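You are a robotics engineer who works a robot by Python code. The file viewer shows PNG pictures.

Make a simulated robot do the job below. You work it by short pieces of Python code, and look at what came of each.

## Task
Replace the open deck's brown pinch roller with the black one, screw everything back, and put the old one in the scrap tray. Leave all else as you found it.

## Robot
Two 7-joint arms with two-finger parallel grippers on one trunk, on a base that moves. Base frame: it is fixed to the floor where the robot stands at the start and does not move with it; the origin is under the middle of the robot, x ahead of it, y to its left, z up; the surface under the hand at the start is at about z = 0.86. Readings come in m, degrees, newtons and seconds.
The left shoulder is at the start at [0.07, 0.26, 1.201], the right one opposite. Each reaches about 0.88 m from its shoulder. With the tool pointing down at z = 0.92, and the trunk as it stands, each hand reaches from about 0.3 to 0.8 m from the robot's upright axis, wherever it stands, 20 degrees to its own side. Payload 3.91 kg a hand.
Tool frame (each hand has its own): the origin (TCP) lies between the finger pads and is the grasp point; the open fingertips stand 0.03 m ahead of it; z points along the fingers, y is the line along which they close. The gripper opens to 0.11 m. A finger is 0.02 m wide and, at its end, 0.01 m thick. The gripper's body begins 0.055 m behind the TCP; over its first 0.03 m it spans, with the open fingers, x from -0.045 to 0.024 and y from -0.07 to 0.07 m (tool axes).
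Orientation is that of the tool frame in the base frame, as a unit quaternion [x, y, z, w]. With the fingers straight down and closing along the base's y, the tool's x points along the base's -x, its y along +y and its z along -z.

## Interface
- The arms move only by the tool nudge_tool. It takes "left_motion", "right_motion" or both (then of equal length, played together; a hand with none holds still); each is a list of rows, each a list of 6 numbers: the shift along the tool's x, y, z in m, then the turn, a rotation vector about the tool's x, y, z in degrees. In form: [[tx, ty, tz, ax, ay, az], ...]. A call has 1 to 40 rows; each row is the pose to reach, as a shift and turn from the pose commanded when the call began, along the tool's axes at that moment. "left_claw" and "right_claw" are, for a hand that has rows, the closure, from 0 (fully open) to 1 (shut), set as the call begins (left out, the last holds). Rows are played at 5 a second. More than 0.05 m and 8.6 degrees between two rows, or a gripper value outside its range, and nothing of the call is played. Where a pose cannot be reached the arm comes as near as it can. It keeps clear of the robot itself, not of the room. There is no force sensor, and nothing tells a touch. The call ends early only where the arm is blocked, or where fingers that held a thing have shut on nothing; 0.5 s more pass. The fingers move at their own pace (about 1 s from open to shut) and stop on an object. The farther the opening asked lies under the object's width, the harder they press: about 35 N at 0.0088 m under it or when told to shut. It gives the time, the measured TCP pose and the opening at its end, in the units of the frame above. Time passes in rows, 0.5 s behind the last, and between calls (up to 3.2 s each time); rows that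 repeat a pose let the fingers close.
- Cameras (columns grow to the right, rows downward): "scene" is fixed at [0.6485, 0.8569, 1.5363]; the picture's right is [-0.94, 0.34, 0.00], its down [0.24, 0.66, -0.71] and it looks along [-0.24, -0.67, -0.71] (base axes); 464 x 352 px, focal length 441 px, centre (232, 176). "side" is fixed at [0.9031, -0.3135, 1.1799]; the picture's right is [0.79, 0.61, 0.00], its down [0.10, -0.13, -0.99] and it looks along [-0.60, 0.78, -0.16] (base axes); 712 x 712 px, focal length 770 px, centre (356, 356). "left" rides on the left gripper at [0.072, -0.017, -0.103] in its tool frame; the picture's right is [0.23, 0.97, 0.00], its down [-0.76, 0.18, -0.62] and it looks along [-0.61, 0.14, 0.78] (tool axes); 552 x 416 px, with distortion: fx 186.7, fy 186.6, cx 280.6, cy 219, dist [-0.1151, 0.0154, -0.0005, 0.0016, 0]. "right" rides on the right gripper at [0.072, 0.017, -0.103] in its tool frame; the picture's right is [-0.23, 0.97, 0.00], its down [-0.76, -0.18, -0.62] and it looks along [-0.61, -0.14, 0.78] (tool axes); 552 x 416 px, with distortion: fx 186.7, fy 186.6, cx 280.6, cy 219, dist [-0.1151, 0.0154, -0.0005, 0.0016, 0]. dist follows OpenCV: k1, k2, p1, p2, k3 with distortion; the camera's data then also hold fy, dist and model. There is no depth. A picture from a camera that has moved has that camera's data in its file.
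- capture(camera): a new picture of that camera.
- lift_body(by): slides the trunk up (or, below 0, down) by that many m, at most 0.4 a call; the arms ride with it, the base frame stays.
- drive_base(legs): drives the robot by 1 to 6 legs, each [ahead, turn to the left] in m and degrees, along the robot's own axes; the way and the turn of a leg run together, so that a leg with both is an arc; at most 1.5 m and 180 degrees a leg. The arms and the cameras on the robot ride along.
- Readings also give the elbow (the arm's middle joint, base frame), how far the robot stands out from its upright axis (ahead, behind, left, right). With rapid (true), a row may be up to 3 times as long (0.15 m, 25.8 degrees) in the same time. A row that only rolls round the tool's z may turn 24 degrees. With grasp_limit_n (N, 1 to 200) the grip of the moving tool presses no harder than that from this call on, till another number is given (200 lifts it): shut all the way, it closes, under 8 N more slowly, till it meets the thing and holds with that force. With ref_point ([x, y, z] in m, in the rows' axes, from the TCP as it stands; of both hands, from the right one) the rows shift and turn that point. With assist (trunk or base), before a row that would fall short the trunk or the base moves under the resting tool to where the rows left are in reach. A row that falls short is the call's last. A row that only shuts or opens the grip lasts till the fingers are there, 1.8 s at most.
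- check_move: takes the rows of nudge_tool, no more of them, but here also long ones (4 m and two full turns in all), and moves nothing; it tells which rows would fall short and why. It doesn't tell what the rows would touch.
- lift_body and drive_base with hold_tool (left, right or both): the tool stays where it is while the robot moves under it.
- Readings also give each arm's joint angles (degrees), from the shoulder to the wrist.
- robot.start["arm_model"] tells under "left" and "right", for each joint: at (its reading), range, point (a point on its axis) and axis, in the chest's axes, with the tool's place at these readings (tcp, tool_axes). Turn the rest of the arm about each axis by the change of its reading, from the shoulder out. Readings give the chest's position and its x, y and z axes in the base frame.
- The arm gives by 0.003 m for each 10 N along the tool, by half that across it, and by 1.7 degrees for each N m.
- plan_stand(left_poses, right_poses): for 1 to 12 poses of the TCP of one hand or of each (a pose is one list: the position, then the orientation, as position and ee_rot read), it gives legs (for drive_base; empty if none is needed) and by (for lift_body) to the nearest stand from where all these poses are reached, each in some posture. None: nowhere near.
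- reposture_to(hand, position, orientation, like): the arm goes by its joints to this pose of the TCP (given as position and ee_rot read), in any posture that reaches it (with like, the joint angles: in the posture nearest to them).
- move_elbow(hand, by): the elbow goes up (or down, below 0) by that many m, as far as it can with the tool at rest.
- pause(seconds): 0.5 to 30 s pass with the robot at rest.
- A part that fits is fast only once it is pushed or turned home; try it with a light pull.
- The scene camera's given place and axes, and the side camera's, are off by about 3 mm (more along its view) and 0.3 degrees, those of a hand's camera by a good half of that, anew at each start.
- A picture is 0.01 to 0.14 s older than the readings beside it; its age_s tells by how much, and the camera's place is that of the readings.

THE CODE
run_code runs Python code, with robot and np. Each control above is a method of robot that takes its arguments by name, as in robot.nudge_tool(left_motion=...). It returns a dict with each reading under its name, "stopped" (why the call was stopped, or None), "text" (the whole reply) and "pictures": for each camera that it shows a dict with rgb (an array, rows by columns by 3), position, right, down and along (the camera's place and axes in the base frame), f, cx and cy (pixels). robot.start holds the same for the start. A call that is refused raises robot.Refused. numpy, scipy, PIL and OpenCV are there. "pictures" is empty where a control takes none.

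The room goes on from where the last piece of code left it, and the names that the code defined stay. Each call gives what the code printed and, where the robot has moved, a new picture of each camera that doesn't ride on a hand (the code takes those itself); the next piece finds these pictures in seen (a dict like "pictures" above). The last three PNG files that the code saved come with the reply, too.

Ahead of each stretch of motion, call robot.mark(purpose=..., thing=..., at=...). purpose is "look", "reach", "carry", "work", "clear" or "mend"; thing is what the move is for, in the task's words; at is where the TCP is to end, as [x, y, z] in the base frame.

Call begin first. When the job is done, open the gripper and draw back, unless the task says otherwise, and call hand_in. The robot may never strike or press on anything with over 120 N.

Request:
begin()

```text
The code runs in /workdir/runs/start0.
time: 0.0
left_position: [0.4122, 0.4811, 1.1659]
left_ee_rot: [0.0, 1.0, 0.0, 0.0]
left_gripper_width: 0.1099
left_joint angles: [-15.0, 133.0, 19.4, 109.4, -73.1, 38.1, 128.6]
left_elbow: [0.1678, 0.5307, 1.451]
right_position: [0.3112, 0.0535, 1.0686]
right_ee_rot: [0.0, 1.0, 0.0, 0.0]
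right_gripper_width: 0.1099
right_joint angles: [111.9, -9.6, -81.5, 117.6, -83.6, 21.2, -140.0]
right_elbow: [0.4074, -0.1648, 1.3423]
trunk travel left (down, up): [-0.711, 0.229]
robot x, y, heading: [-0.0045, -0.0002, -0.2]
stands out: [0.492, 0.284, 0.613, 0.325]
chest position: [0.0006, 0.0002, 1.2012]
chest axes: [[1.0, 0.0, -0.0001], [0.0, 1.0, -0.0002], [0.0001, 0.0002, 1.0]]
at 0 s; pictures: scene, side
```

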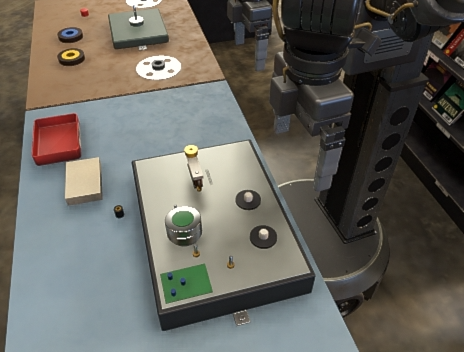

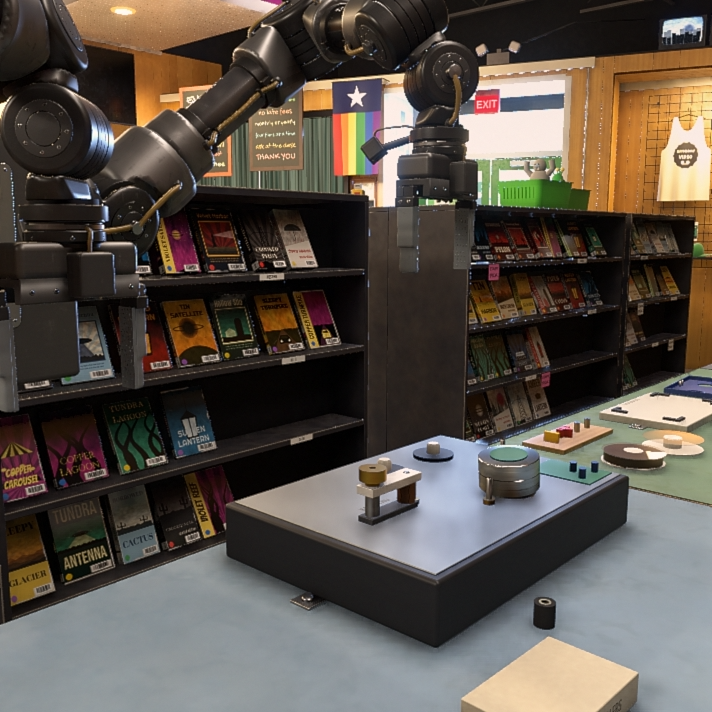

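```python
from PIL import Image
import cv2, json
print(robot.start.keys())
print(robot.start['text'])
P=robot.start['pictures']
for k,v in P.items():
    print(k,{a:b for a,b in v.items() if a!='rgb'})
def crop(p,box,s,name):
    im=Image.fromarray(np.asarray(p['rgb'] if isinstance(p,dict) else p).astype(np.uint8)).crop(box)
    im=im.resize((int(im.width*s),int(im.height*s)),Image.BICUBIC); im.save(name)
crop(P['side'],(330,420,630,660),4,'a.png')
crop(P['scene'],(20,100,320,340),4,'b.png')
l=robot.capture(camera='left'); r=robot.capture(camera='right')
print(l.keys()); print(l['text'])
L=l['pictures']['left'];R=r['pictures']['right']
print({a:b for a,b in L.items() if a!='rgb'})
Image.fromarray(np.vstack([L['rgb'],R['rgb']])).resize((1104,1664),Image.BICUBIC).save('c.png')
print(robot.start['arm_model'])
```

```text
dict_keys(['stopped', 'text', 'time', 'left_position', 'left_ee_rot', 'left_gripper_width', 'left_joint angles', 'left_elbow', 'right_position', 'right_ee_rot', 'right_gripper_width', 'right_joint angles', 'right_elbow', 'trunk travel left (down, up)', 'robot x, y, heading', 'stands out', 'chest position', 'chest axes', 'pictures', 'arm_model'])
time: 0.0
left_position: [0.4122, 0.4811, 1.1659]
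left_ee_rot: [0.0, 1.0, 0.0, 0.0]
left_gripper_width: 0.1099
left_joint angles: [-15.0, 133.0, 19.4, 109.4, -73.1, 38.1, 128.6]
left_elbow: [0.1678, 0.5307, 1.451]
right_position: [0.3112, 0.0535, 1.0686]
right_ee_rot: [0.0, 1.0, 0.0, 0.0]
right_gripper_width: 0.1099
right_joint angles: [111.9, -9.6, -81.5, 117.6, -83.6, 21.2, -140.0]
right_elbow: [0.4074, -0.1648, 1.3423]
trunk travel left (down, up): [-0.711, 0.229]
robot x, y, heading: [-0.0045, -0.0002, -0.2]
stands out: [0.492, 0.284, 0.613, 0.325]
chest position: [0.0006, 0.0002, 1.2012]
chest axes: [[1.0, 0.0, -0.0001], [0.0, 1.0, -0.0002], [0.0001, 0.0002, 1.0]]
scene {'position': array([0.6485, 0.8569, 1.5363]), 'right': array([-0.941 ,  0.3383,  0.    ]), 'down': array([ 0.2385,  0.6635, -0.7091]), 'along': array([-0.2399, -0.6673, -0.7051]), 'f': 441.1, 'cx': 232.0, 'cy': 176.0, 'age_s': 0.033}
right {'position': array([0.2405, 0.0694, 1.1693]), 'right': array([ 0.2259,  0.9741, -0.001 ]), 'down': array([ 0.7623, -0.1761,  0.6229]), 'along': array([ 0.6066, -0.1415, -0.7823]), 'f': 186.7, 'cx': 280.6, 'cy': 219.0, 'fy': 186.6, 'dist': array([-0.1151,  0.0154, -0.0005,  0.0016,  0.    ]), 'model': 'radial', 'age_s': 0.042}
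left {'position': array([0.34  , 0.4644, 1.2686]), 'right': array([-0.2285,  0.9735, -0.002 ]), 'down': array([0.7604, 0.1798, 0.624 ]), 'along': array([ 0.6079,  0.1411, -0.7814]), 'f': 186.7, 'cx': 280.6, 'cy': 219.0, 'fy': 186.6, 'dist': array([-0.1151,  0.0154, -0.0005,  0.0016,  0.    ]), 'model': 'radial', 'age_s': 0.039}
side {'position': array([ 0.9031, -0.3135,  1.1799]), 'right': array([0.7919, 0.6106, 0.    ]), 'down': array([ 0.0967, -0.1254, -0.9874]), 'along': array([-0.6029,  0.7819, -0.1584]), 'f': 769.8, 'cx': 356.0, 'cy': 356.0, 'age_s': 0.044}
dict_keys(['stopped', 'text', 'taken', 'pictures'])
taken
{'position': array([0.34  , 0.4644, 1.2686]), 'right': array([-0.2285,  0.9735, -0.002 ]), 'down': array([0.7604, 0.1798, 0.624 ]), 'along': array([ 0.6079,  0.1411, -0.7814]), 'f': 186.7, 'cx': 280.6, 'cy': 219.0, 'fy': 186.6, 'dist': array([-0.1151,  0.0154, -0.0005,  0.0016,  0.    ]), 'model': 'radial', 'age_s': 0.039}
{'left': {'at': [-15.04, 132.97, 19.37, 109.41, -73.1, 38.12, 128.58], 'range': [[-66.0, 170.0], [-23.0, 147.0], [-147.0, 147.0], [2.0, 144.0], [-84.0, 84.0], [-115.0, 115.0], [-172.0, 172.0]], 'point': [[0.0698, 0.1875, 0.0001], [0.0698, 0.2599, 0.0001], [0.0899, 0.3429, 0.0749], [0.1669, 0.5297, 0.249], [0.3817, 0.4429, 0.2151], [0.4116, 0.4803, 0.1541], [0.4116, 0.4803, 0.0991]], 'axis': [[0.0, -1.0, -0.0002], [0.9658, 0.0001, -0.2594], [-0.1768, -0.7316, -0.6584], [0.1412, 0.6432, -0.7526], [-0.4904, -0.6149, -0.6176], [-0.7818, 0.6235, 0.0], [-0.0002, -0.0002, 1.0]], 'slides': [False, False, False, False, False, False, False], 'tcp': [0.4116, 0.4803, -0.0359], 'tool_axes': [[-1.0, -0.0002, -0.0002], [-0.0002, 1.0, 0.0002], [0.0002, 0.0002, -1.0]]}, 'right': {'at': [111.93, -9.62, -81.46, 117.57, -83.65, 21.19, -139.99], 'range': [[-66.0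, 170.0], [-23.0, 147.0], [-147.0, 147.0], [2.0, 144.0], [-84.0, 84.0], [-115.0, 115.0], [-172.0, 172.0]], 'point': [[0.0698, -0.1881, 0.0], [0.0698, -0.2604, 0.0], [0.1737, -0.2415, 0.0418], [0.4094, -0.167, 0.1418], [0.2904, 0.0342, 0.1291], [0.3119, 0.0523, 0.0568], [0.3119, 0.0523, 0.0018]], 'axis': [[0.0, -1.0, -0.0002], [0.3736, 0.0002, -0.9276], [0.9145, 0.1671, 0.3684], [-0.3464, -0.1466, 0.9265], [0.7141, 0.5993, 0.3618], [-0.6429, 0.7659, 0.0002], [0.0001, 0.0004, -1.0]], 'slides': [False, False, False, False, False, False, False], 'tcp': [0.3119, 0.0523, -0.1332], 'tool_axes': [[-1.0, 0.0001, -0.0001], [0.0001, 1.0, 0.0004], [0.0001, 0.0004, -1.0]]}}
at 0 s; pictures: a.png, b.png, c.png
```

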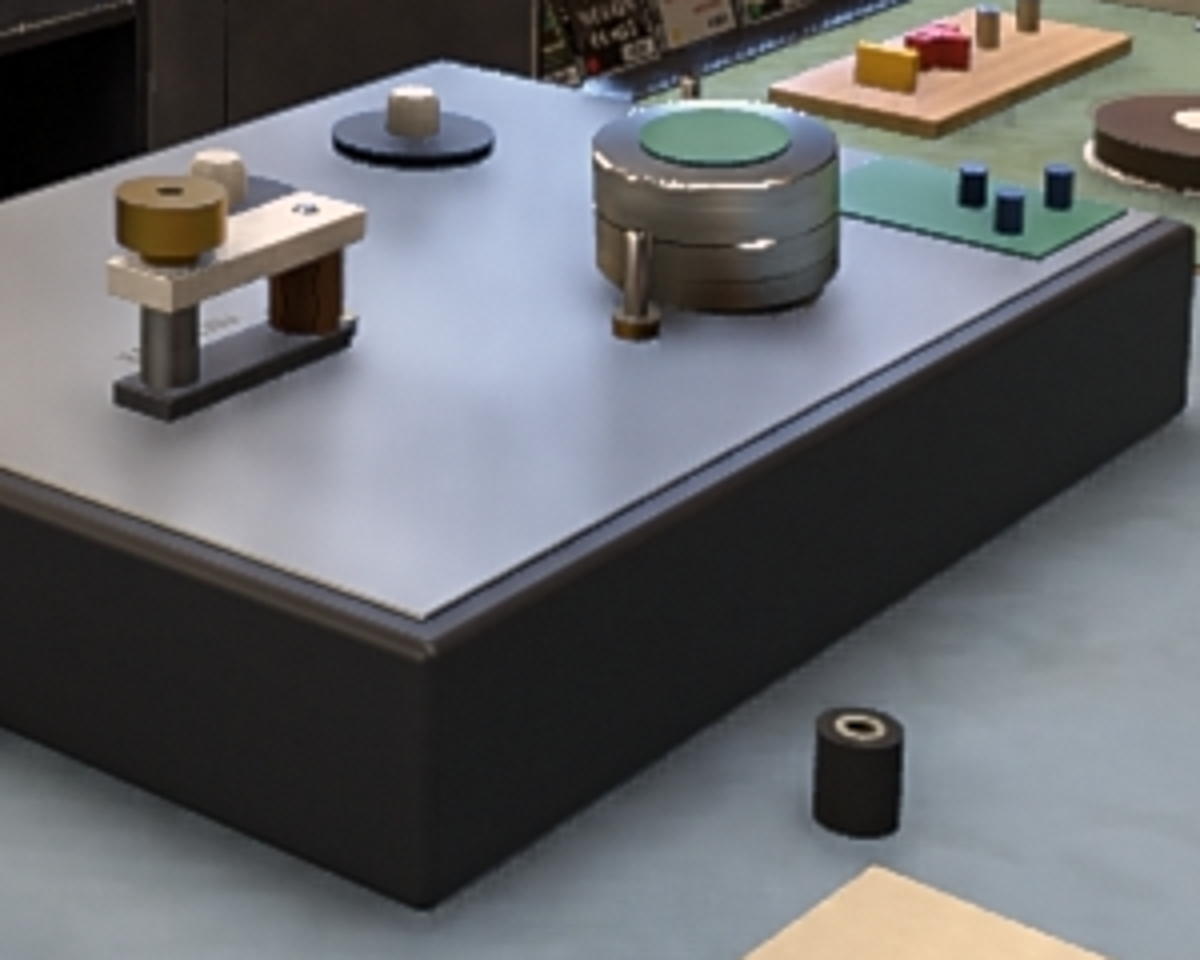

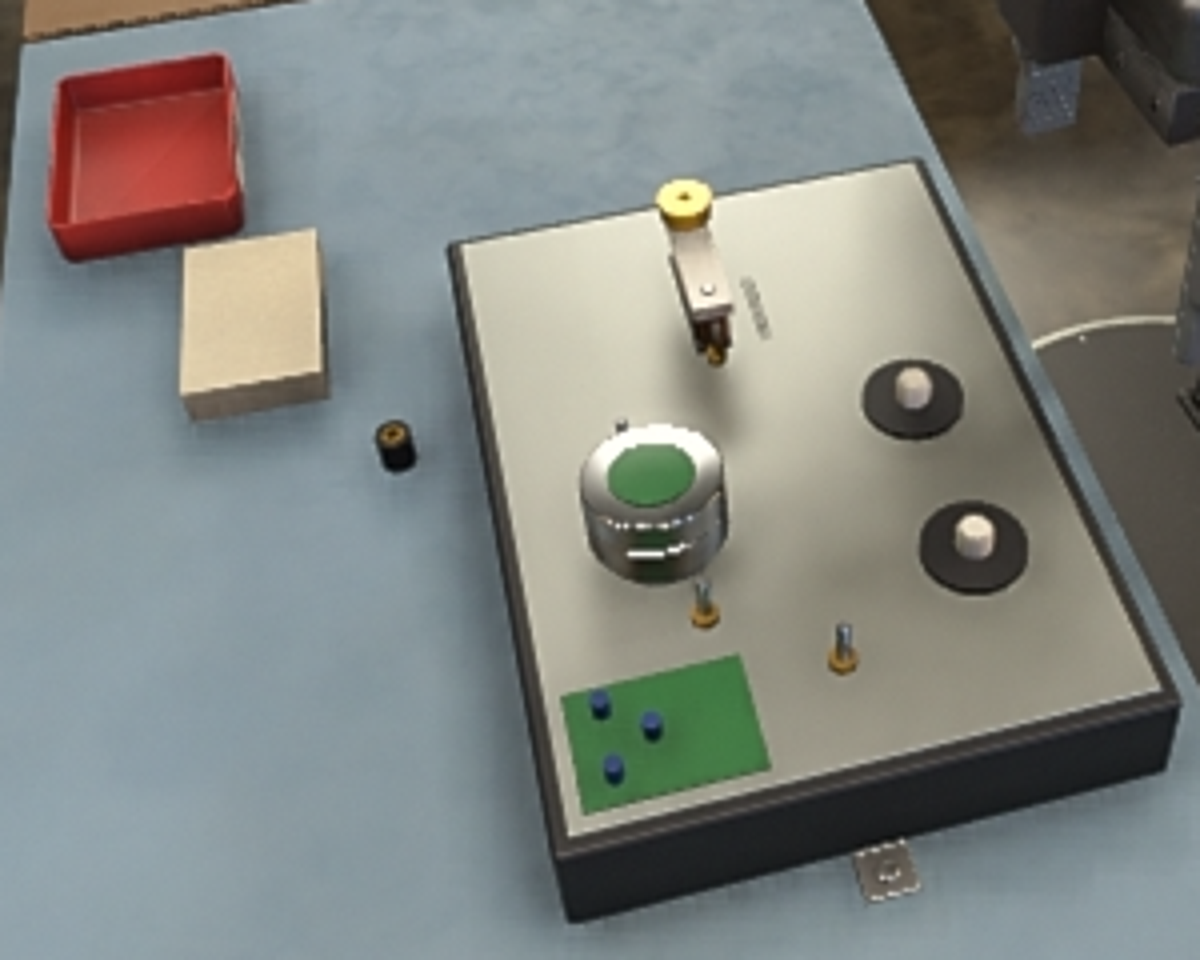

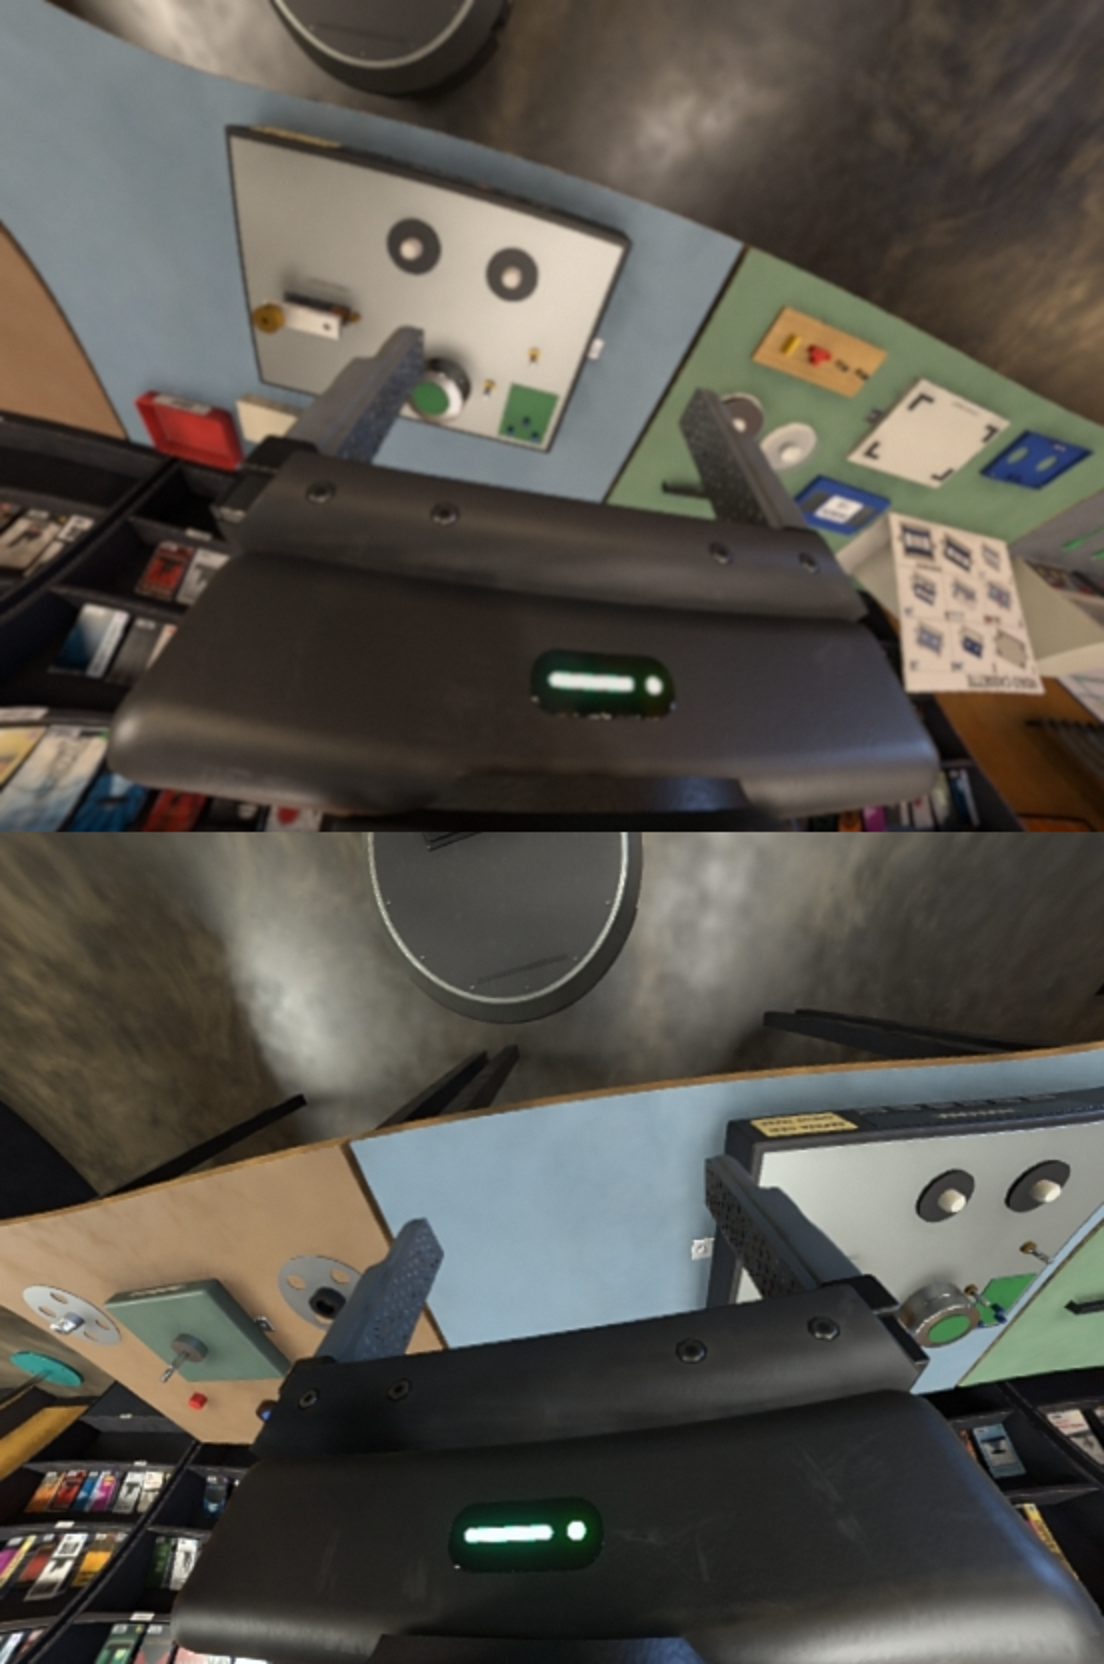

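```python
def crop(p,box,s,name=None,rot=0,m=Image.LANCZOS):
    im=Image.fromarray(np.asarray(p['rgb'] if isinstance(p,dict) else p).astype(np.uint8)).crop(box)
    im=im.resize((int(im.width*s),int(im.height*s)),m)
    if rot: im=im.rotate(rot,expand=True)
    if name: im.save(name)
    return im
crop(P['side'],(345,450,435,535),12,'a.png')
crop(P['scene'],(170,135,225,200),16,'b.png')
crop(R,(350,120,550,170),6,'c.png',rot=180)
```

```text
at 0 s; pictures: a.png, b.png, c.png
```

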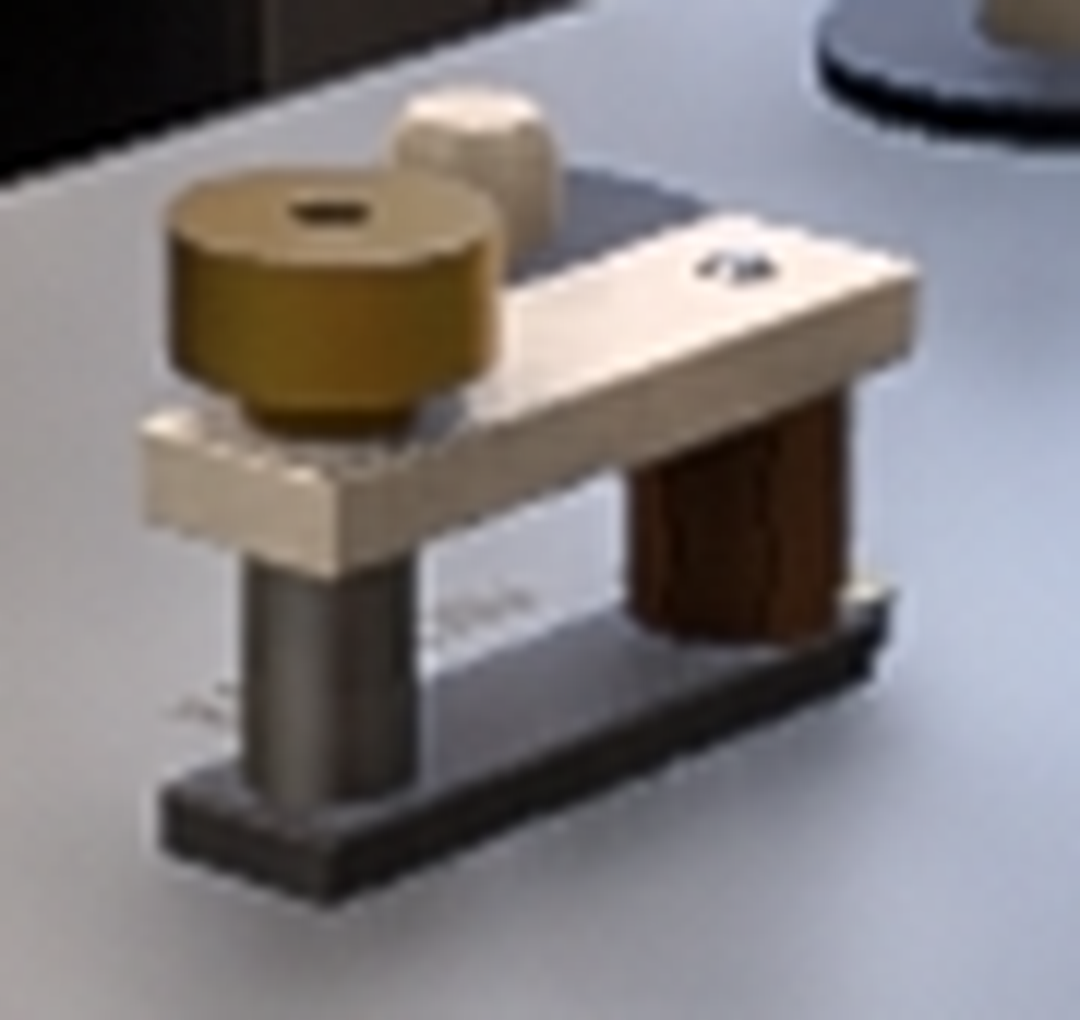

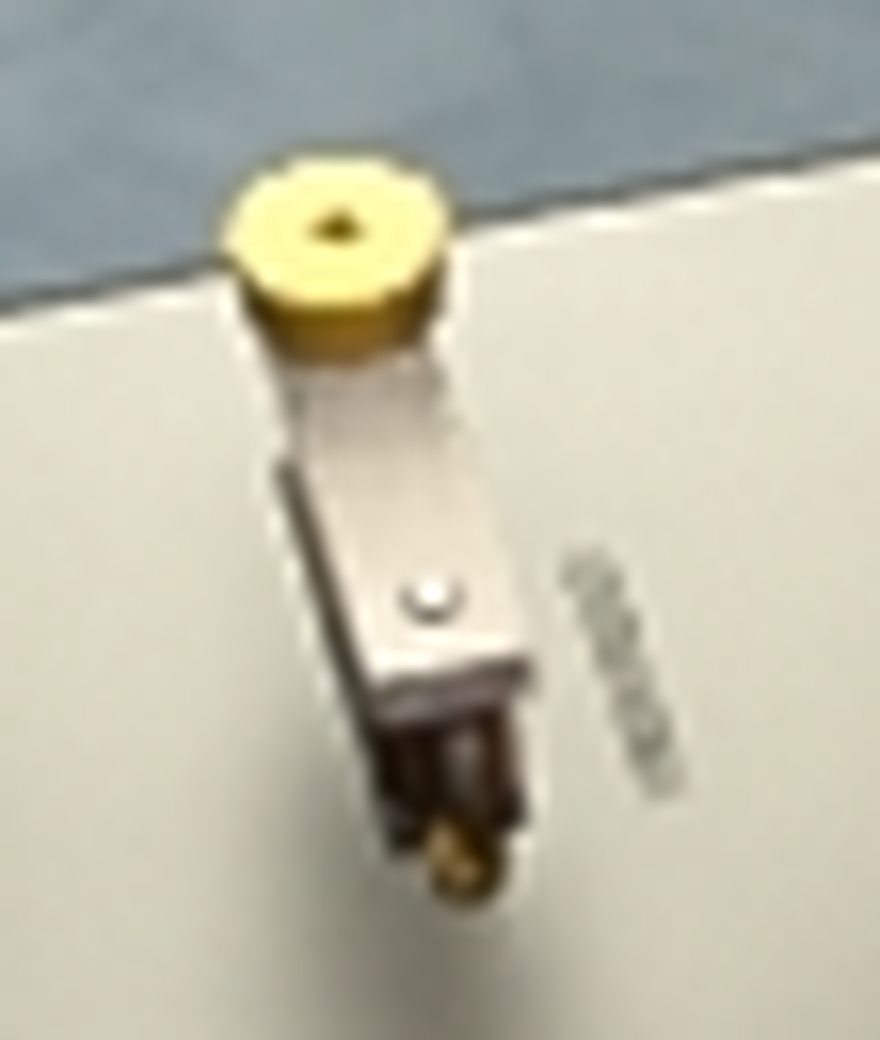

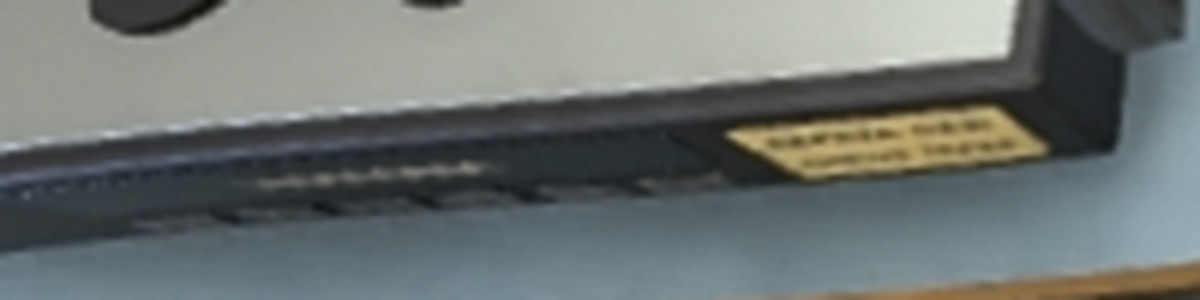

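```python
from scipy.spatial.transform import Rotation as Rot
def camR(p):
    M=np.array([p['right'],p['down'],p['along']],float).T
    U,_,Vt=np.linalg.svd(M); return U@Vt
def ray(p,u,v):
    if 'dist' in p:
        K=np.array([[p['f'],0,p['cx']],[0,p['fy'],p['cy']],[0,0,1]])
        xy=cv2.undistortPointsIter(np.array([[[u,v]]],float),K,np.array(p['dist'],float),None,None,(3,100,1e-10))[0,0]
    else: xy=[(u-p['cx'])/p['f'],(v-p['cy'])/p['f']]
    d=camR(p)@np.array([xy[0],xy[1],1]); return np.array(p['position'],float),d/np.linalg.norm(d)
def proj(p,X):
    X=np.atleast_2d(np.array(X,float)); c=(X-p['position'])@camR(p)
    x=c[:,0]/c[:,2];y=c[:,1]/c[:,2]
    if 'dist' in p:
        k1,k2,p1,p2,k3=p['dist'];r2=x*x+y*y;k=1+k1*r2+k2*r2*r2+k3*r2**3
        x,y=x*k+2*p1*x*y+p2*(r2+2*x*x),y*k+p1*(r2+2*y*y)+2*p2*x*y
    return np.stack([p['f']*x+p['cx'],p.get('fy',p['f'])*y+p['cy']],1).squeeze()
def tri(*obs):
    A=np.zeros((3,3));b=np.zeros(3);rs=[]
    for p,u,v in obs:
        o,d=ray(p,u,v);M=np.eye(3)-np.outer(d,d);A+=M;b+=M@o;rs.append((o,M))
    X=np.linalg.solve(A,b);return X.round(4),[round(float(np.linalg.norm(M@(X-o))),4) for o,M in rs]
def onz(p,u,v,z):
    o,d=ray(p,u,v);return (o+d*(z-o[2])/d[2]).round(4)
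S0=P['side'];C0=P['scene'];L0=L;R0=R
print('nut',tri((S0,372.58,467.67),(C0,191.13,149.25)))
print('pin',tri((S0,406.5,472.17),(C0,196.94,172.25)))
print('black top',tri((S0,330+858/4,420+725/4),(C0,20+394/4,100+434/4)))
print('deck corner',tri((S0,330+425/4,420+618/4),(C0,20+461/4,100+246/4)))
print('drum',tri((S0,330+715/4,420+136/4),(C0,20+652/4,100+474/4)))
print('box corner',tri((S0,330+875/4,420+866/4),(C0,20+326/4,100+371/4)))
print('spindle',tri((S0,330+414/4,420+92/4),(C0,20+976/4,100+524/4)))
print('plate corners',tri((S0,345+920/12,450+268/12),(C0,170+372/16,135+682/16)),tri((S0,345+735/12,450+215/12),(C0,170+530/16,135+655/16)))
crop(L0,(115,135,195,185),14,'a.png')
crop(S0,(520,585,570,640),16,'b.png')
crop(L0,(55,180,165,245),10,'c.png',rot=180)
```

```text
nut (array([0.5059, 0.2258, 0.9706]), [0.0002, 0.0002])
pin (array([0.5097, 0.275 , 0.9548]), [0.0003, 0.0003])
black top (array([0.6654, 0.2475, 0.8822]), [0.0003, 0.0003])
deck corner (array([0.611 , 0.1667, 0.9199]), [0.0001, 0.0001])
drum (array([0.5648, 0.3782, 0.9585]), [0.0003, 0.0003])
box corner (array([0.6913, 0.1952, 0.8835]), [0.0004, 0.0004])
spindle (array([0.4395, 0.4348, 0.9368]), [0.0014, 0.0014])
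plate corners (array([0.5201, 0.2856, 0.9539]), [0.0003, 0.0003]) (array([0.5013, 0.2875, 0.9541]), [0.0001, 0.0001])
at 0 s; pictures: a.png, b.png, c.png
```

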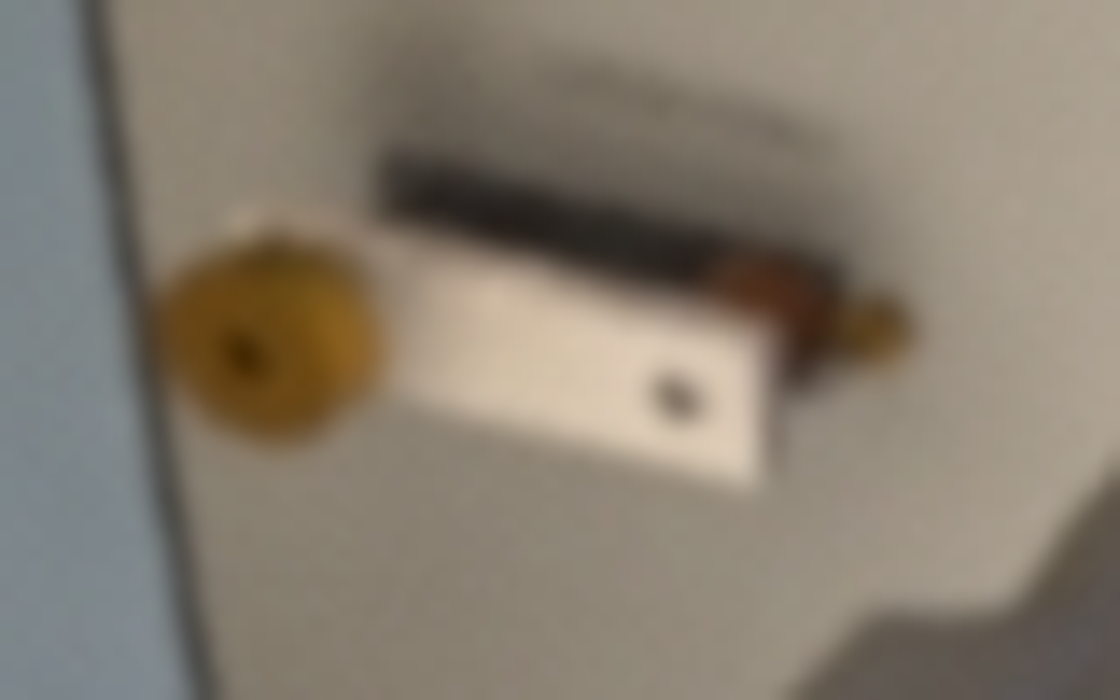

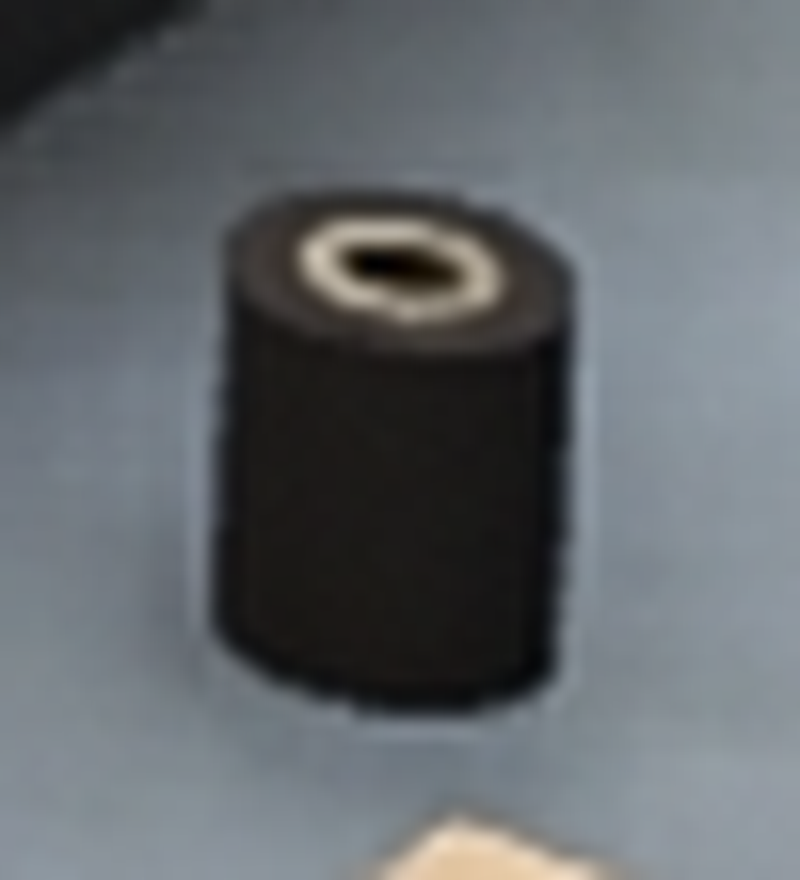

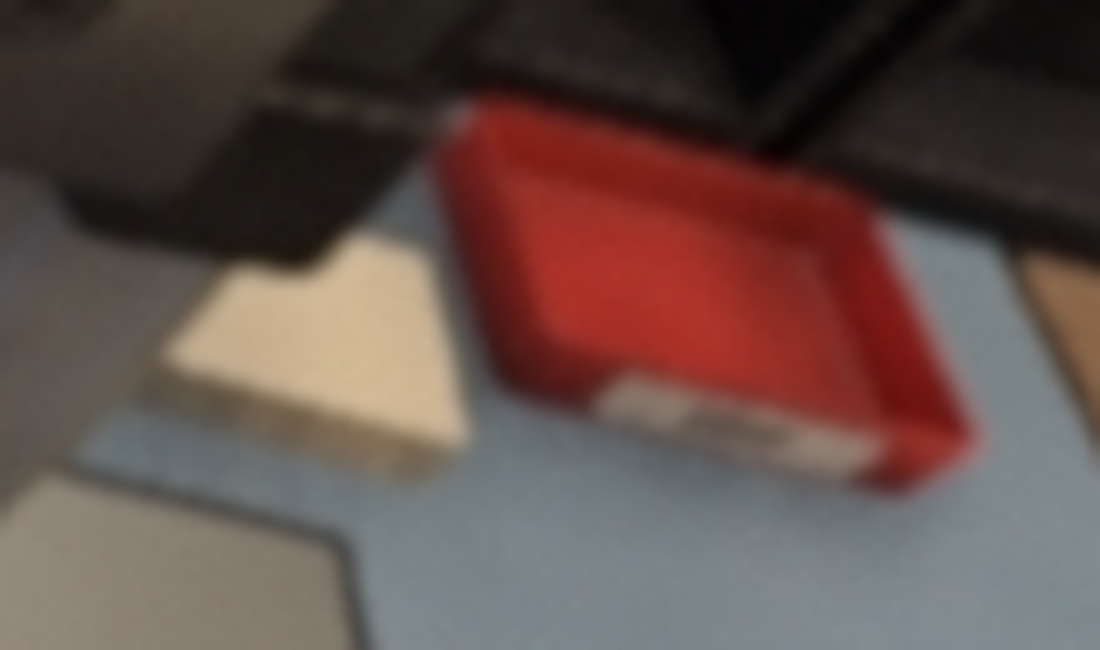

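```python
np.set_printoptions(suppress=True,precision=4,linewidth=150)
cs=[onz(C0,20+u/4,100+v/4,0.92) for u,v in [(461,246),(915,163),(1160,690),(567,836)]]
print(cs)
for i in range(4):
    d=cs[(i+1)%4]-cs[i];print(np.linalg.norm(d),np.degrees(np.arctan2(d[1],d[0])))
print('tray',[onz(C0,20+u/4,100+v/4,0.89) for u,v in [(56,78),(228,54),(243,195),(50,228)]])
print('box',[onz(C0,20+u/4,100+v/4,0.8835) for u,v in [(185,248),(317,230),(326,371),(181,395)]])
print('brass',onz(C0,170+465/16,135+865/16,0.923),tri((C0,170+465/16,135+865/16),(L0,115+875/14,135+330/14)))
print('nut in L',(proj(L0,[0.5059,0.2258,0.9706])-[115,135])*14,'pin',(proj(L0,[0.5097,0.275,0.9548])-[115,135])*14)
def zat(p,u,v,xy):
    o,d=ray(p,u,v);t=np.dot(np.array(xy)-o[:2],d[:2])/np.dot(d[:2],d[:2]);return (o+t*d).round(4)
c=onz(S0,345+335/12,450+478/12,0.954);print('plate near corner',c,zat(S0,345+335/12,450+580/12,c[:2]),onz(S0,345+140/12,450+428/12,0.954))
print('arm',zat(S0,345+330/12,450+850/12,c[:2]),zat(S0,345+330/12,450+910/12,c[:2]))
print('deck bottom',zat(S0,330+427/4,420+910/4,[0.616,0.161]))
def yawR(psi): return Rot.from_euler('z',psi,degrees=True)*Rot.from_quat([0,1,0,0])
cmd={'left':[np.array([0.4122,0.4809,1.1656]),0.0],'right':[np.array([0.3122,0.0527,1.0678]),0.0]}
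def rel(h,poses):
    p0,y0=cmd[h];Ri=yawR(y0).inv()
    return [[*map(float,Ri.apply(np.array(p)-p0)),0.,0.,float(-(y-y0))] for p,y in poses]
for y in (-94.5,-184.5,-274.5,85.5):
    try:
        o=robot.check_move(left_motion=rel('left',[([0.506,0.226,1.03],y)]));print(y,o['text'])
    except Exception as e: print(y,e)
for y in (-94.5,85.5,175.5,265.5):
    try:
        o=robot.check_move(right_motion=rel('right',[([0.508,0.25,1.03],y),([0.508,0.25,0.975],y)]));print('R',y,o['text'])
    except Exception as e: print(y,e)
print(o)
```

```text
[array([0.6111, 0.1669, 0.92  ]), array([0.3684, 0.1845, 0.92  ]), array([0.3948, 0.5257, 0.92  ]), array([0.6364, 0.5074, 0.92  ])]
0.24333731731898414 175.85231309609637
0.34221981240132776 85.57561298849349
0.24229207580934212 -4.331599442785194
0.34143863284637255 -94.24941079141155
tray [array([ 0.8084, -0.0944,  0.89  ]), array([ 0.7094, -0.084 ,  0.89  ]), array([0.715 , 0.0513, 0.89  ]), array([0.8166, 0.0436, 0.89  ])]
box [array([0.75  , 0.077 , 0.8835]), array([0.6807, 0.0866, 0.8835]), array([0.6909, 0.195 , 0.8835]), array([0.7613, 0.1871, 0.8835])]
brass [0.5112 0.2885 0.923 ] (array([0.5101, 0.2915, 0.9223]), [0.003, 0.003])
nut in L [198.5981 366.21  ] pin [626.6    408.0342]
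plate near corner [0.5138 0.216  0.954 ] [0.5138 0.216  0.9461] [0.4954 0.2162 0.954 ]
arm [0.5136 0.2158 0.9251] [0.5136 0.2159 0.9204]
deck bottom [0.616  0.161  0.8636]
-94.5 left hand would fall short: row 1 (row 1: joint 1, 2 at its end (1 is at the shoulder); short by 0.015 m and 4.0 degrees; another posture of the arm reaches the last pose; with assist the robot looks for a place from which the rows are in reach)
-184.5 left hand would fall short: row 1 (row 1: joint 1, 2 at its end (1 is at the shoulder); short by 0.015 m and 8.0 degrees; another posture of the arm reaches the last pose; with assist the robot looks for a place from which the rows are in reach)
-274.5 left hand would fall short: row 1 (row 1: joint 1, 2 at its end (1 is at the shoulder); short by 0.014 m and 12.0 degrees; another posture of the arm reaches the last pose; with assist the robot looks for a place from which the rows are in reach)
85.5 left hand would fall short: row 1 (row 1: joint 7 at its end (1 is at the shoulder); short by 0.206 m and 58.0 degrees; another posture of the arm reaches the last pose; with assist the robot looks for a place from which the rows are in reach)
R -94.5 right hand would fall short: row 1, 2 (row 1: the arm would meet the robot's body; short by 0.136 m and 46.0 degrees; no clear posture reaches the last pose from here; it does with the tool turned by [30.0, -2.0, 0.0] degrees about the base axes; with assist the robot looks for a place from which the rows are in reach)
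R 85.5 right hand would fall short: row 1, 2 (row 1: the arm would meet the robot's body; short by 0.196 m and 60.0 degrees; no clear posture reaches the last pose from here; it does with the tool turned by [30.0, -2.0, 0.0] degrees about the base axes; with assist the robot looks for a place from which the rows are in reach)
R 175.5 right hand would fall short: row 1, 2 (row 1: the arm would meet the robot's body; short by 0.229 m and 144.0 degrees; no clear posture reaches the last pose from here; it does with the tool turned by [30.0, -2.0, 0.0] degrees about the base axes; with assist the robot looks for a place from which the rows are in reach)
R 265.5 right hand would fall short: row 1, 2 (row 1: the arm would meet the robot's body; short by 0.244 m and 231.0 degrees; no clear posture reaches the last pose from here; it does with the tool turned by [30.0, -2.0, 0.0] degrees about the base axes; with assist the robot looks for a place from which the rows are in reach)
{'stopped': None, 'text': "right hand would fall short: row 1, 2 (row 1: the arm would meet the robot's body; short by 0.244 m and 231.0 degrees; no clear posture reaches the last pose from here; it does with the tool turned by [30.0, -2.0, 0.0] degrees about the base axes; with assist the robot looks for a place from which the rows are in reach)", 'right hand would fall short': "row 1, 2 (row 1: the arm would meet the robot's body; short by 0.244 m and 231.0 degrees; no clear posture reaches the last pose from here; it does with the tool turned by [30.0, -2.0, 0.0] degrees about the base axes; with assist the robot looks for a place from which the rows are in reach)", 'pictures': {}}
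at 0 s; pictures: scene, side
```

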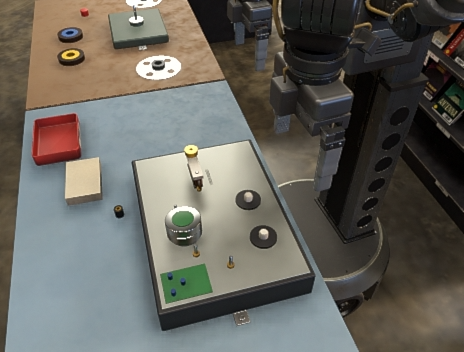

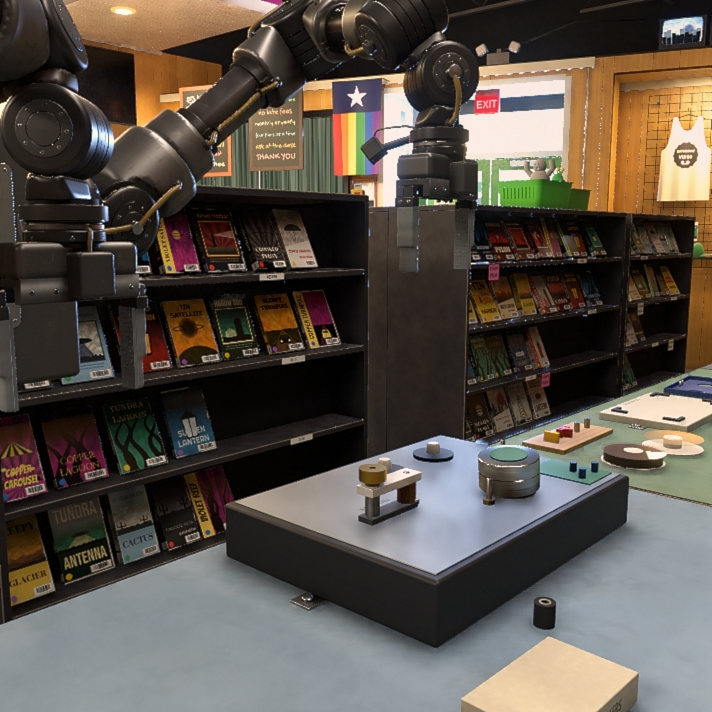

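```python
from scipy.optimize import least_squares
AM=robot.start['arm_model'];chest=np.array([0.0006,0.0002,1.2012])
def fk(h,q,ch=None):
    m=AM[h];T=np.eye(4);pts=[]
    for i in range(7):
        a=np.array(m['axis'][i]);a=a/np.linalg.norm(a);p=np.array(m['point'][i])
        pts.append(T[:3,:3]@p+T[:3,3])
        Rm=Rot.from_rotvec(a*np.radians(q[i]-m['at'][i])).as_matrix();A=np.eye(4);A[:3,:3]=Rm;A[:3,3]=p-Rm@p;T=T@A
    c=chest if ch is None else ch
    return T[:3,:3]@np.array(m['tcp'])+T[:3,3]+c,T[:3,:3]@np.array(m['tool_axes']).T,np.array(pts)+c
def ik(h,p,yaw,q0,ch=None,w=1e-4):
    rg=np.array(AM[h]['range']);Rt=yawR(yaw).as_matrix() if np.isscalar(yaw) else yaw
    def f(q):
        x,Rm,_=fk(h,q,ch);return np.r_[(x-p)*10,Rot.from_matrix(Rm@Rt.T).as_rotvec(),w*(q-q0)/57]
    s=least_squares(f,np.clip(q0,rg[:,0]+.1,rg[:,1]-.1),bounds=(rg[:,0],rg[:,1]));return s.x,np.linalg.norm(s.fun[:6])
rng=np.random.default_rng(0)
def sols(h,p,yaw,n=25,ch=None):
    rg=np.array(AM[h]['range']);out=[]
    for i in range(n):
        q,e=ik(h,np.array(p),yaw,rng.uniform(rg[:,0],rg[:,1]),ch)
        if e<2e-3: out.append(q)
    out.sort(key=lambda q:q[1])
    for q in out: print(q.round(0),fk(h,q,ch)[2][3].round(3),'margin',np.minimum(q-rg[:,0],rg[:,1]-q)[:6].min().round(0))
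    return out
print('L nut');_=sols('left',[0.506,0.226,0.99],0)
print('L tray');_=sols('left',[0.755,0.0,0.92],0,15)
print('R plate');_=sols('right',[0.508,0.25,0.975],85,25)
```

```text
L nut
[ 125.   22. -138.  111.  -48.   19.  172.] [0.377 0.383 1.388] margin 9.0
[ 124.   23. -137.  111.  -50.   19.  172.] [0.378 0.387 1.384] margin 10.0
[ 104.   32. -100.  107.  -84.   10.  165.] [0.399 0.436 1.275] margin 0.0
[ 104.   32. -100.  107.  -84.   10.  165.] [0.399 0.436 1.275] margin 0.0
L tray
R plate
at 0 s; pictures: none, as the robot has not moved
```

```python
def ik6(h,p,q0,ch=None,fix=None):
    rg=np.array(AM[h]['range'])[:6]
    def f(q):
        x,Rm,_=fk(h,np.r_[q,0],ch);r=[(x-p)*10,Rm[:,2]-[0,0,-1]]
        if fix: r.append([(q[fix[0]]-fix[1])/57])
        return np.concatenate(r)
    s=least_squares(f,np.clip(q0[:6],rg[:,0]+.1,rg[:,1]-.1),bounds=(rg[:,0],rg[:,1]),max_nfev=60);return s.x,np.linalg.norm(s.fun)
def fam(h,p,ch=None,n=40):
    rg=np.array(AM[h]['range'])[:6];out=[]
    for i in range(n):
        q,e=ik6(h,np.array(p),rng.uniform(rg[:,0],rg[:,1]),ch)
        if e<2e-3 and all(np.abs(q-o).max()>8 for o in out): out.append(q)
    out.sort(key=lambda q:q[0])
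    for q in out:
        x,Rm,pts=fk(h,np.r_[q,0],ch)
        print(q.round(0),pts[3].round(3),'margin',np.minimum(q-rg[:,0],rg[:,1]-q).min().round(0),'yaw at j7=0:',np.degrees(np.arctan2(-Rm[1,0],-Rm[0,0])).round(0))
    return out
import time;t=time.time()
print('L nut');_=fam('left',[0.506,0.226,0.99])
print('L black');_=fam('left',[0.665,0.247,0.897])
print('L tray');_=fam('left',[0.755,0.0,0.92],n=20)
print('R plate');_=fam('right',[0.508,0.25,0.975])
print(time.time()-t)
```

```text
L nut
[ 104.   32. -100.  107.  -84.   10.] [0.399 0.436 1.275] margin 0.0 yaw at j7=0: -165.0
L black
[ 88. -17.  97.  43.  84.   4.] [0.441 0.179 1.187] margin 0.0 yaw at j7=0: 116.0
[ 88.  14. -97.  43. -84.   4.] [0.444 0.325 1.187] margin 0.0 yaw at j7=0: -119.0
[  93.   14. -111.   49.  -76.   15.] [0.444 0.326 1.208] margin 8.0 yaw at j7=0: -126.0
[  96.   14. -120.   53.  -70.   22.] [0.444 0.325 1.223] margin 14.0 yaw at j7=0: -131.0
[100. -15. 134.  58.  58.  30.] [0.44  0.185 1.247] margin 8.0 yaw at j7=0: 138.0
[104. -12. 147.  63.  44.  35.] [0.439 0.197 1.268] margin 0.0 yaw at j7=0: 148.0
L tray
R plate
3.0444037914276123
at 0 s; pictures: none, as the robot has not moved
```

```python
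print('table edge',onz(C0,226,80,0.862),onz(C0,358,351,0.862),'shelf',onz(C0,425,115,0),onz(C0,460,160,0))
print('base front',onz(R0,255,(1022-832)/2,0.15),onz(R0,255,(1000-832)/2,0.3),'legs',onz(R0,243,(1053-832)/2,0),onz(R0,257,(1046-832)/2,0),onz(R0,384,(1018-832)/2,0))
def q4(y): return list(map(float,yawR(y).as_quat()))
tg={'nut':[0.506,0.226,0.99],'pin':[0.51,0.275,0.965],'pinup':[0.51,0.275,1.02],'black':[0.6654,0.2475,0.90],'tray':[0.76,-0.02,0.905]}
print(robot.plan_stand(right_poses=[v+q4(0) for v in tg.values()])['text'])
def stand(a,th):
    t=np.radians(th);return np.array([a*np.sin(t)/t,a*(1-np.cos(t))/t,0]),Rot.from_euler('z',t)
def sweep(h,p):
    rg=np.array(AM[h]['range'])[:6];q=np.array([100,10,-110,80,-70,20.]);out=[]
    for j3 in range(-85,-147,-5):
        qq,e=ik6(h,p,q,fix=(2,j3))
        if e<2e-3: out.append((np.minimum(qq-rg[:,0],rg[:,1]-qq).min(),qq));q=qq
    return max(out,key=lambda a:a[0]) if out else None
for a,th in [(0,30),(0,35),(0,40),(0,45),(0.05,30),(0.05,35),(0.08,25)]:
    b,Rb=stand(a,th);print(a,th)
    for k,v in tg.items():
        pl=Rb.inv().apply(np.array(v)-b);s=sweep('right',pl)
        if s:
            x,Rm,pts=fk('right',np.r_[s[1],0]);print('  ',k,pl.round(2),round(s[0]),s[1].round(0),'yaw j7=0',(np.degrees(np.arctan2(-Rm[1,0],-Rm[0,0]))+th).round(0),'elbow',(Rb.apply(pts[3])+b).round(2))
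        else: print('  ',k,'none')
```

```text
table edge [ 0.3069 -0.1425  0.862 ] [0.3654 0.6467 0.862 ] shelf [-1.0842 -0.6896  0.    ] [-1.0135 -0.3111  0.    ]
base front [ 0.2721 -0.0642  0.15  ] [ 0.2292 -0.0332  0.3   ] legs [ 0.3359 -0.1727  0.    ] [ 0.338  -0.0905  0.    ] [0.4082 0.6146 0.    ]
legs: [[0.0, 56.3], [0.2704, 0.0], [0.0, -56.3]]
by: 0.0
0 30
   nut [ 0.55 -0.06  0.99] 22 [ 116.    1. -125.   88.  -56.   27.] yaw j7=0 207.0 elbow [ 0.49 -0.    1.35]
   pin [ 0.58 -0.02  0.96] 18 [ 108.   -5. -120.   72.  -65.   26.] yaw j7=0 198.0 elbow [0.47 0.04 1.3 ]
   pinup [ 0.58 -0.02  1.02] 18 [ 114.   -5. -120.   72.  -66.   32.] yaw j7=0 198.0 elbow [0.46 0.04 1.34]
   black none
   tray [ 0.65 -0.4   0.9 ] 17 [ 100.   28. -130.   57.  -64.   26.] yaw j7=0 152.0 elbow [ 0.57 -0.15  1.24]
0 35
   nut [ 0.54 -0.11  0.99] 22 [ 116.    8. -125.   94.  -57.   24.] yaw j7=0 210.0 elbow [0.51 0.   1.35]
   pin [ 0.58 -0.07  0.96] 22 [ 111.    1. -125.   81.  -59.   26.] yaw j7=0 206.0 elbow [0.49 0.05 1.32]
   pinup [ 0.58 -0.07  1.02] 22 [ 117.    1. -125.   82.  -60.   32.] yaw j7=0 205.0 elbow [0.48 0.04 1.36]
   black [ 0.69 -0.18  0.9 ] 17 [  95.    0. -130.   38.  -67.   34.] yaw j7=0 168.0 elbow [0.5  0.06 1.21]
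   tray [ 0.61 -0.45  0.9 ] 17 [ 102.   37. -130.   65.  -64.   22.] yaw j7=0 155.0 elbow [ 0.58 -0.17  1.25]
0 40
   nut [ 0.53 -0.15  0.99] 22 [ 117.   15. -125.  101.  -59.   21.] yaw j7=0 213.0 elbow [0.53 0.01 1.35]
   pin [ 0.57 -0.12  0.96] 22 [ 112.    9. -125.   88.  -59.   22.] yaw j7=0 209.0 elbow [0.52 0.05 1.33]
   pinup [ 0.57 -0.12  1.02] 22 [ 118.    9. -125.   89.  -60.   29.] yaw j7=0 209.0 elbow [0.5  0.04 1.36]
   black [ 0.67 -0.24  0.9 ] 18 [  97.   12. -125.   53.  -66.   25.] yaw j7=0 174.0 elbow [0.54 0.05 1.23]
   tray [ 0.57 -0.5   0.9 ] 17 [ 105.   47. -130.   72.  -65.   18.] yaw j7=0 156.0 elbow [ 0.6  -0.18  1.25]
0 45
   nut [ 0.52 -0.2   0.99] 22 [ 118.   23. -125.  106.  -61.   18.] yaw j7=0 215.0 elbow [0.55 0.01 1.35]
   pin [ 0.56 -0.17  0.96] 22 [ 113.   16. -125.   95.  -60.   19.] yaw j7=0 212.0 elbow [0.54 0.06 1.33]
   pinup [ 0.56 -0.17  1.02] 22 [ 119.   16. -125.   95.  -61.   26.] yaw j7=0 212.0 elbow [0.53 0.04 1.37]
   black [ 0.65 -0.3   0.9 ] 19 [  99.   21. -125.   64.  -65.   21.] yaw j7=0 179.0 elbow [0.57 0.04 1.24]
   tray [ 0.52 -0.55  0.9 ] 17 [ 107.   56. -130.   77.  -67.   15.] yaw j7=0 156.0 elbow [ 0.61 -0.19  1.25]
0.05 30
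   nut [ 0.5  -0.04  0.99] 25 [ 116.    2. -120.   98.  -58.   22.] yaw j7=0 -145.0 elbow [0.53 0.01 1.35]
   pin [ 0.53 -0.    0.96] 19 [ 111.   -4. -120.   85.  -60.   23.] yaw j7=0 -150.0 elbow [0.52 0.05 1.32]
   pinup [ 0.53 -0.    1.02] 19 [ 118.   -4. -120.   86.  -60.   30.] yaw j7=0 -149.0 elbow [0.51 0.04 1.36]
   black [ 0.65 -0.11  0.9 ] 18 [  97.   -2. -125.   51.  -66.   27.] yaw j7=0 177.0 elbow [0.55 0.04 1.23]
   tray [ 0.6  -0.38  0.9 ] 19 [ 102.   36. -125.   76.  -65.   16.] yaw j7=0 160.0 elbow [ 0.61 -0.19  1.25]
0.05 35
   nut [ 0.5  -0.09  0.99] 25 [ 116.    9. -120.  105.  -59.   19.] yaw j7=0 -142.0 elbow [0.56 0.01 1.36]
   pin [ 0.53 -0.05  0.96] 24 [ 111.    3. -120.   92.  -60.   20.] yaw j7=0 214.0 elbow [0.54 0.05 1.32]
   pinup [ 0.53 -0.05  1.02] 24 [ 118.    3. -120.   93.  -60.   27.] yaw j7=0 214.0 elbow [0.53 0.04 1.37]
   black [ 0.64 -0.16  0.9 ] 21 [ 100.    8. -125.   64.  -63.   23.] yaw j7=0 183.0 elbow [0.58 0.04 1.25]
   tray [ 0.56 -0.44  0.9 ] 17 [ 104.   45. -125.   82.  -67.   13.] yaw j7=0 162.0 elbow [ 0.63 -0.2   1.25]
0.08 25
   nut [0.48 0.01 0.99] 19 [ 115.   -4. -115.   97.  -61.   21.] yaw j7=0 -144.0 elbow [0.54 0.   1.35]
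   pin [0.5  0.05 0.96] 14 [ 106.   -9. -110.   82.  -70.   19.] yaw j7=0 -153.0 elbow [0.54 0.04 1.29]
   pinup [0.5  0.05 1.02] 14 [ 114.   -9. -110.   83.  -69.   26.] yaw j7=0 -152.0 elbow [0.52 0.04 1.34]
   black [ 0.63 -0.04  0.9 ] 15 [  98.   -8. -125.   52.  -65.   28.] yaw j7=0 179.0 elbow [0.55 0.04 1.23]
   tray [ 0.6  -0.32  0.9 ] 20 [ 103.   30. -125.   79.  -64.   16.] yaw j7=0 164.0 elbow [ 0.63 -0.2   1.26]
at 0 s; pictures: scene, side
```

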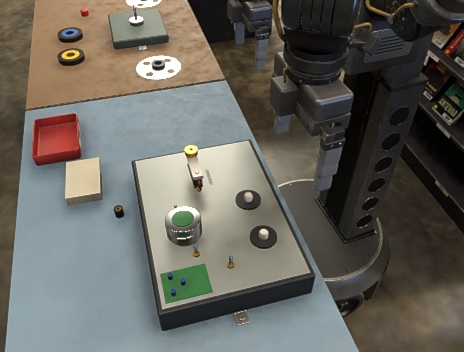

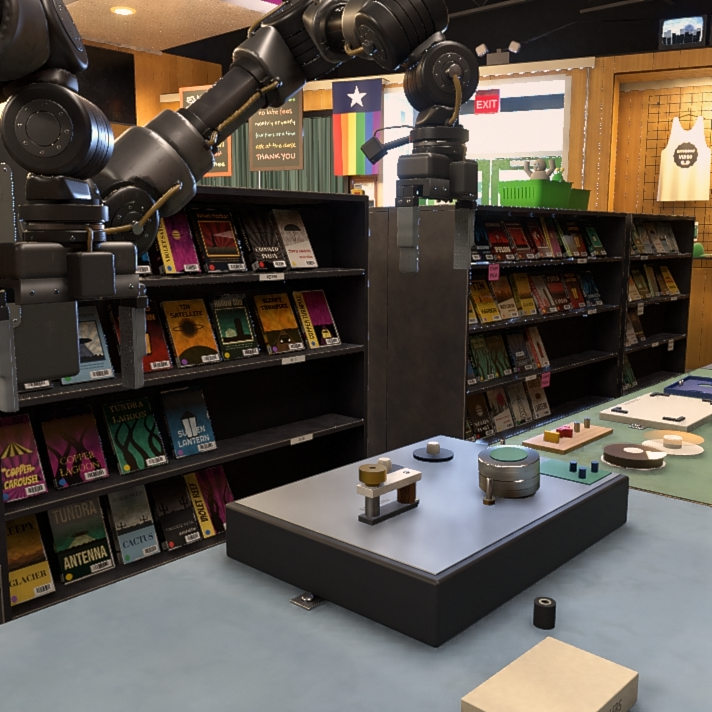

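```python
robot.mark(purpose='reach',thing="thumb nut of the pinch roller",at=[0.196,0.248,1.068])
o=robot.drive_base(legs=[[0,42]])
print(o['text'])
R1=robot.capture(camera='right')['pictures']['right']
print({a:b for a,b in R1.items() if a!='rgb'})
crop(R1,(0,0,552,416),2,'a.png')
```

```text
time: 2.5
left_position: [-0.0099, 0.6326, 1.1657]
left_ee_rot: [-0.356, 0.935, 0.0, 0.0]
left_gripper_width: 0.1099
left_joint angles: [-15.1, 133.0, 19.4, 109.4, -73.0, 38.1, 128.6]
left_elbow: [-0.2294, 0.5075, 1.4505]
right_position: [0.1989, 0.2456, 1.0664]
right_ee_rot: [-0.356, 0.934, -0.001, 0.0]
right_gripper_width: 0.1099
right_joint angles: [111.9, -9.7, -81.5, 117.6, -83.6, 21.2, -139.9]
right_elbow: [0.4141, 0.1516, 1.3446]
trunk travel left (down, up): [-0.711, 0.229]
robot x, y, heading: [0.0015, 0.003, 41.7]
stands out: [0.492, 0.284, 0.613, 0.326]
chest position: [0.001, -0.0, 1.2012]
chest axes: [[0.7466, 0.6652, -0.0004], [-0.6652, 0.7466, 0.0003], [0.0005, 0.0, 1.0]]
{'position': array([0.1331, 0.2111, 1.1696]), 'right': array([-0.4775,  0.8786, -0.0009]), 'down': array([0.6874, 0.3743, 0.6225]), 'along': array([ 0.5472,  0.2967, -0.7827]), 'f': 186.7, 'cx': 280.6, 'cy': 219.0, 'fy': 186.6, 'dist': array([-0.1151,  0.0154, -0.0005,  0.0016,  0.    ]), 'model': 'radial', 'age_s': 0.033}
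at 2 s; pictures: scene, side, a.png
```

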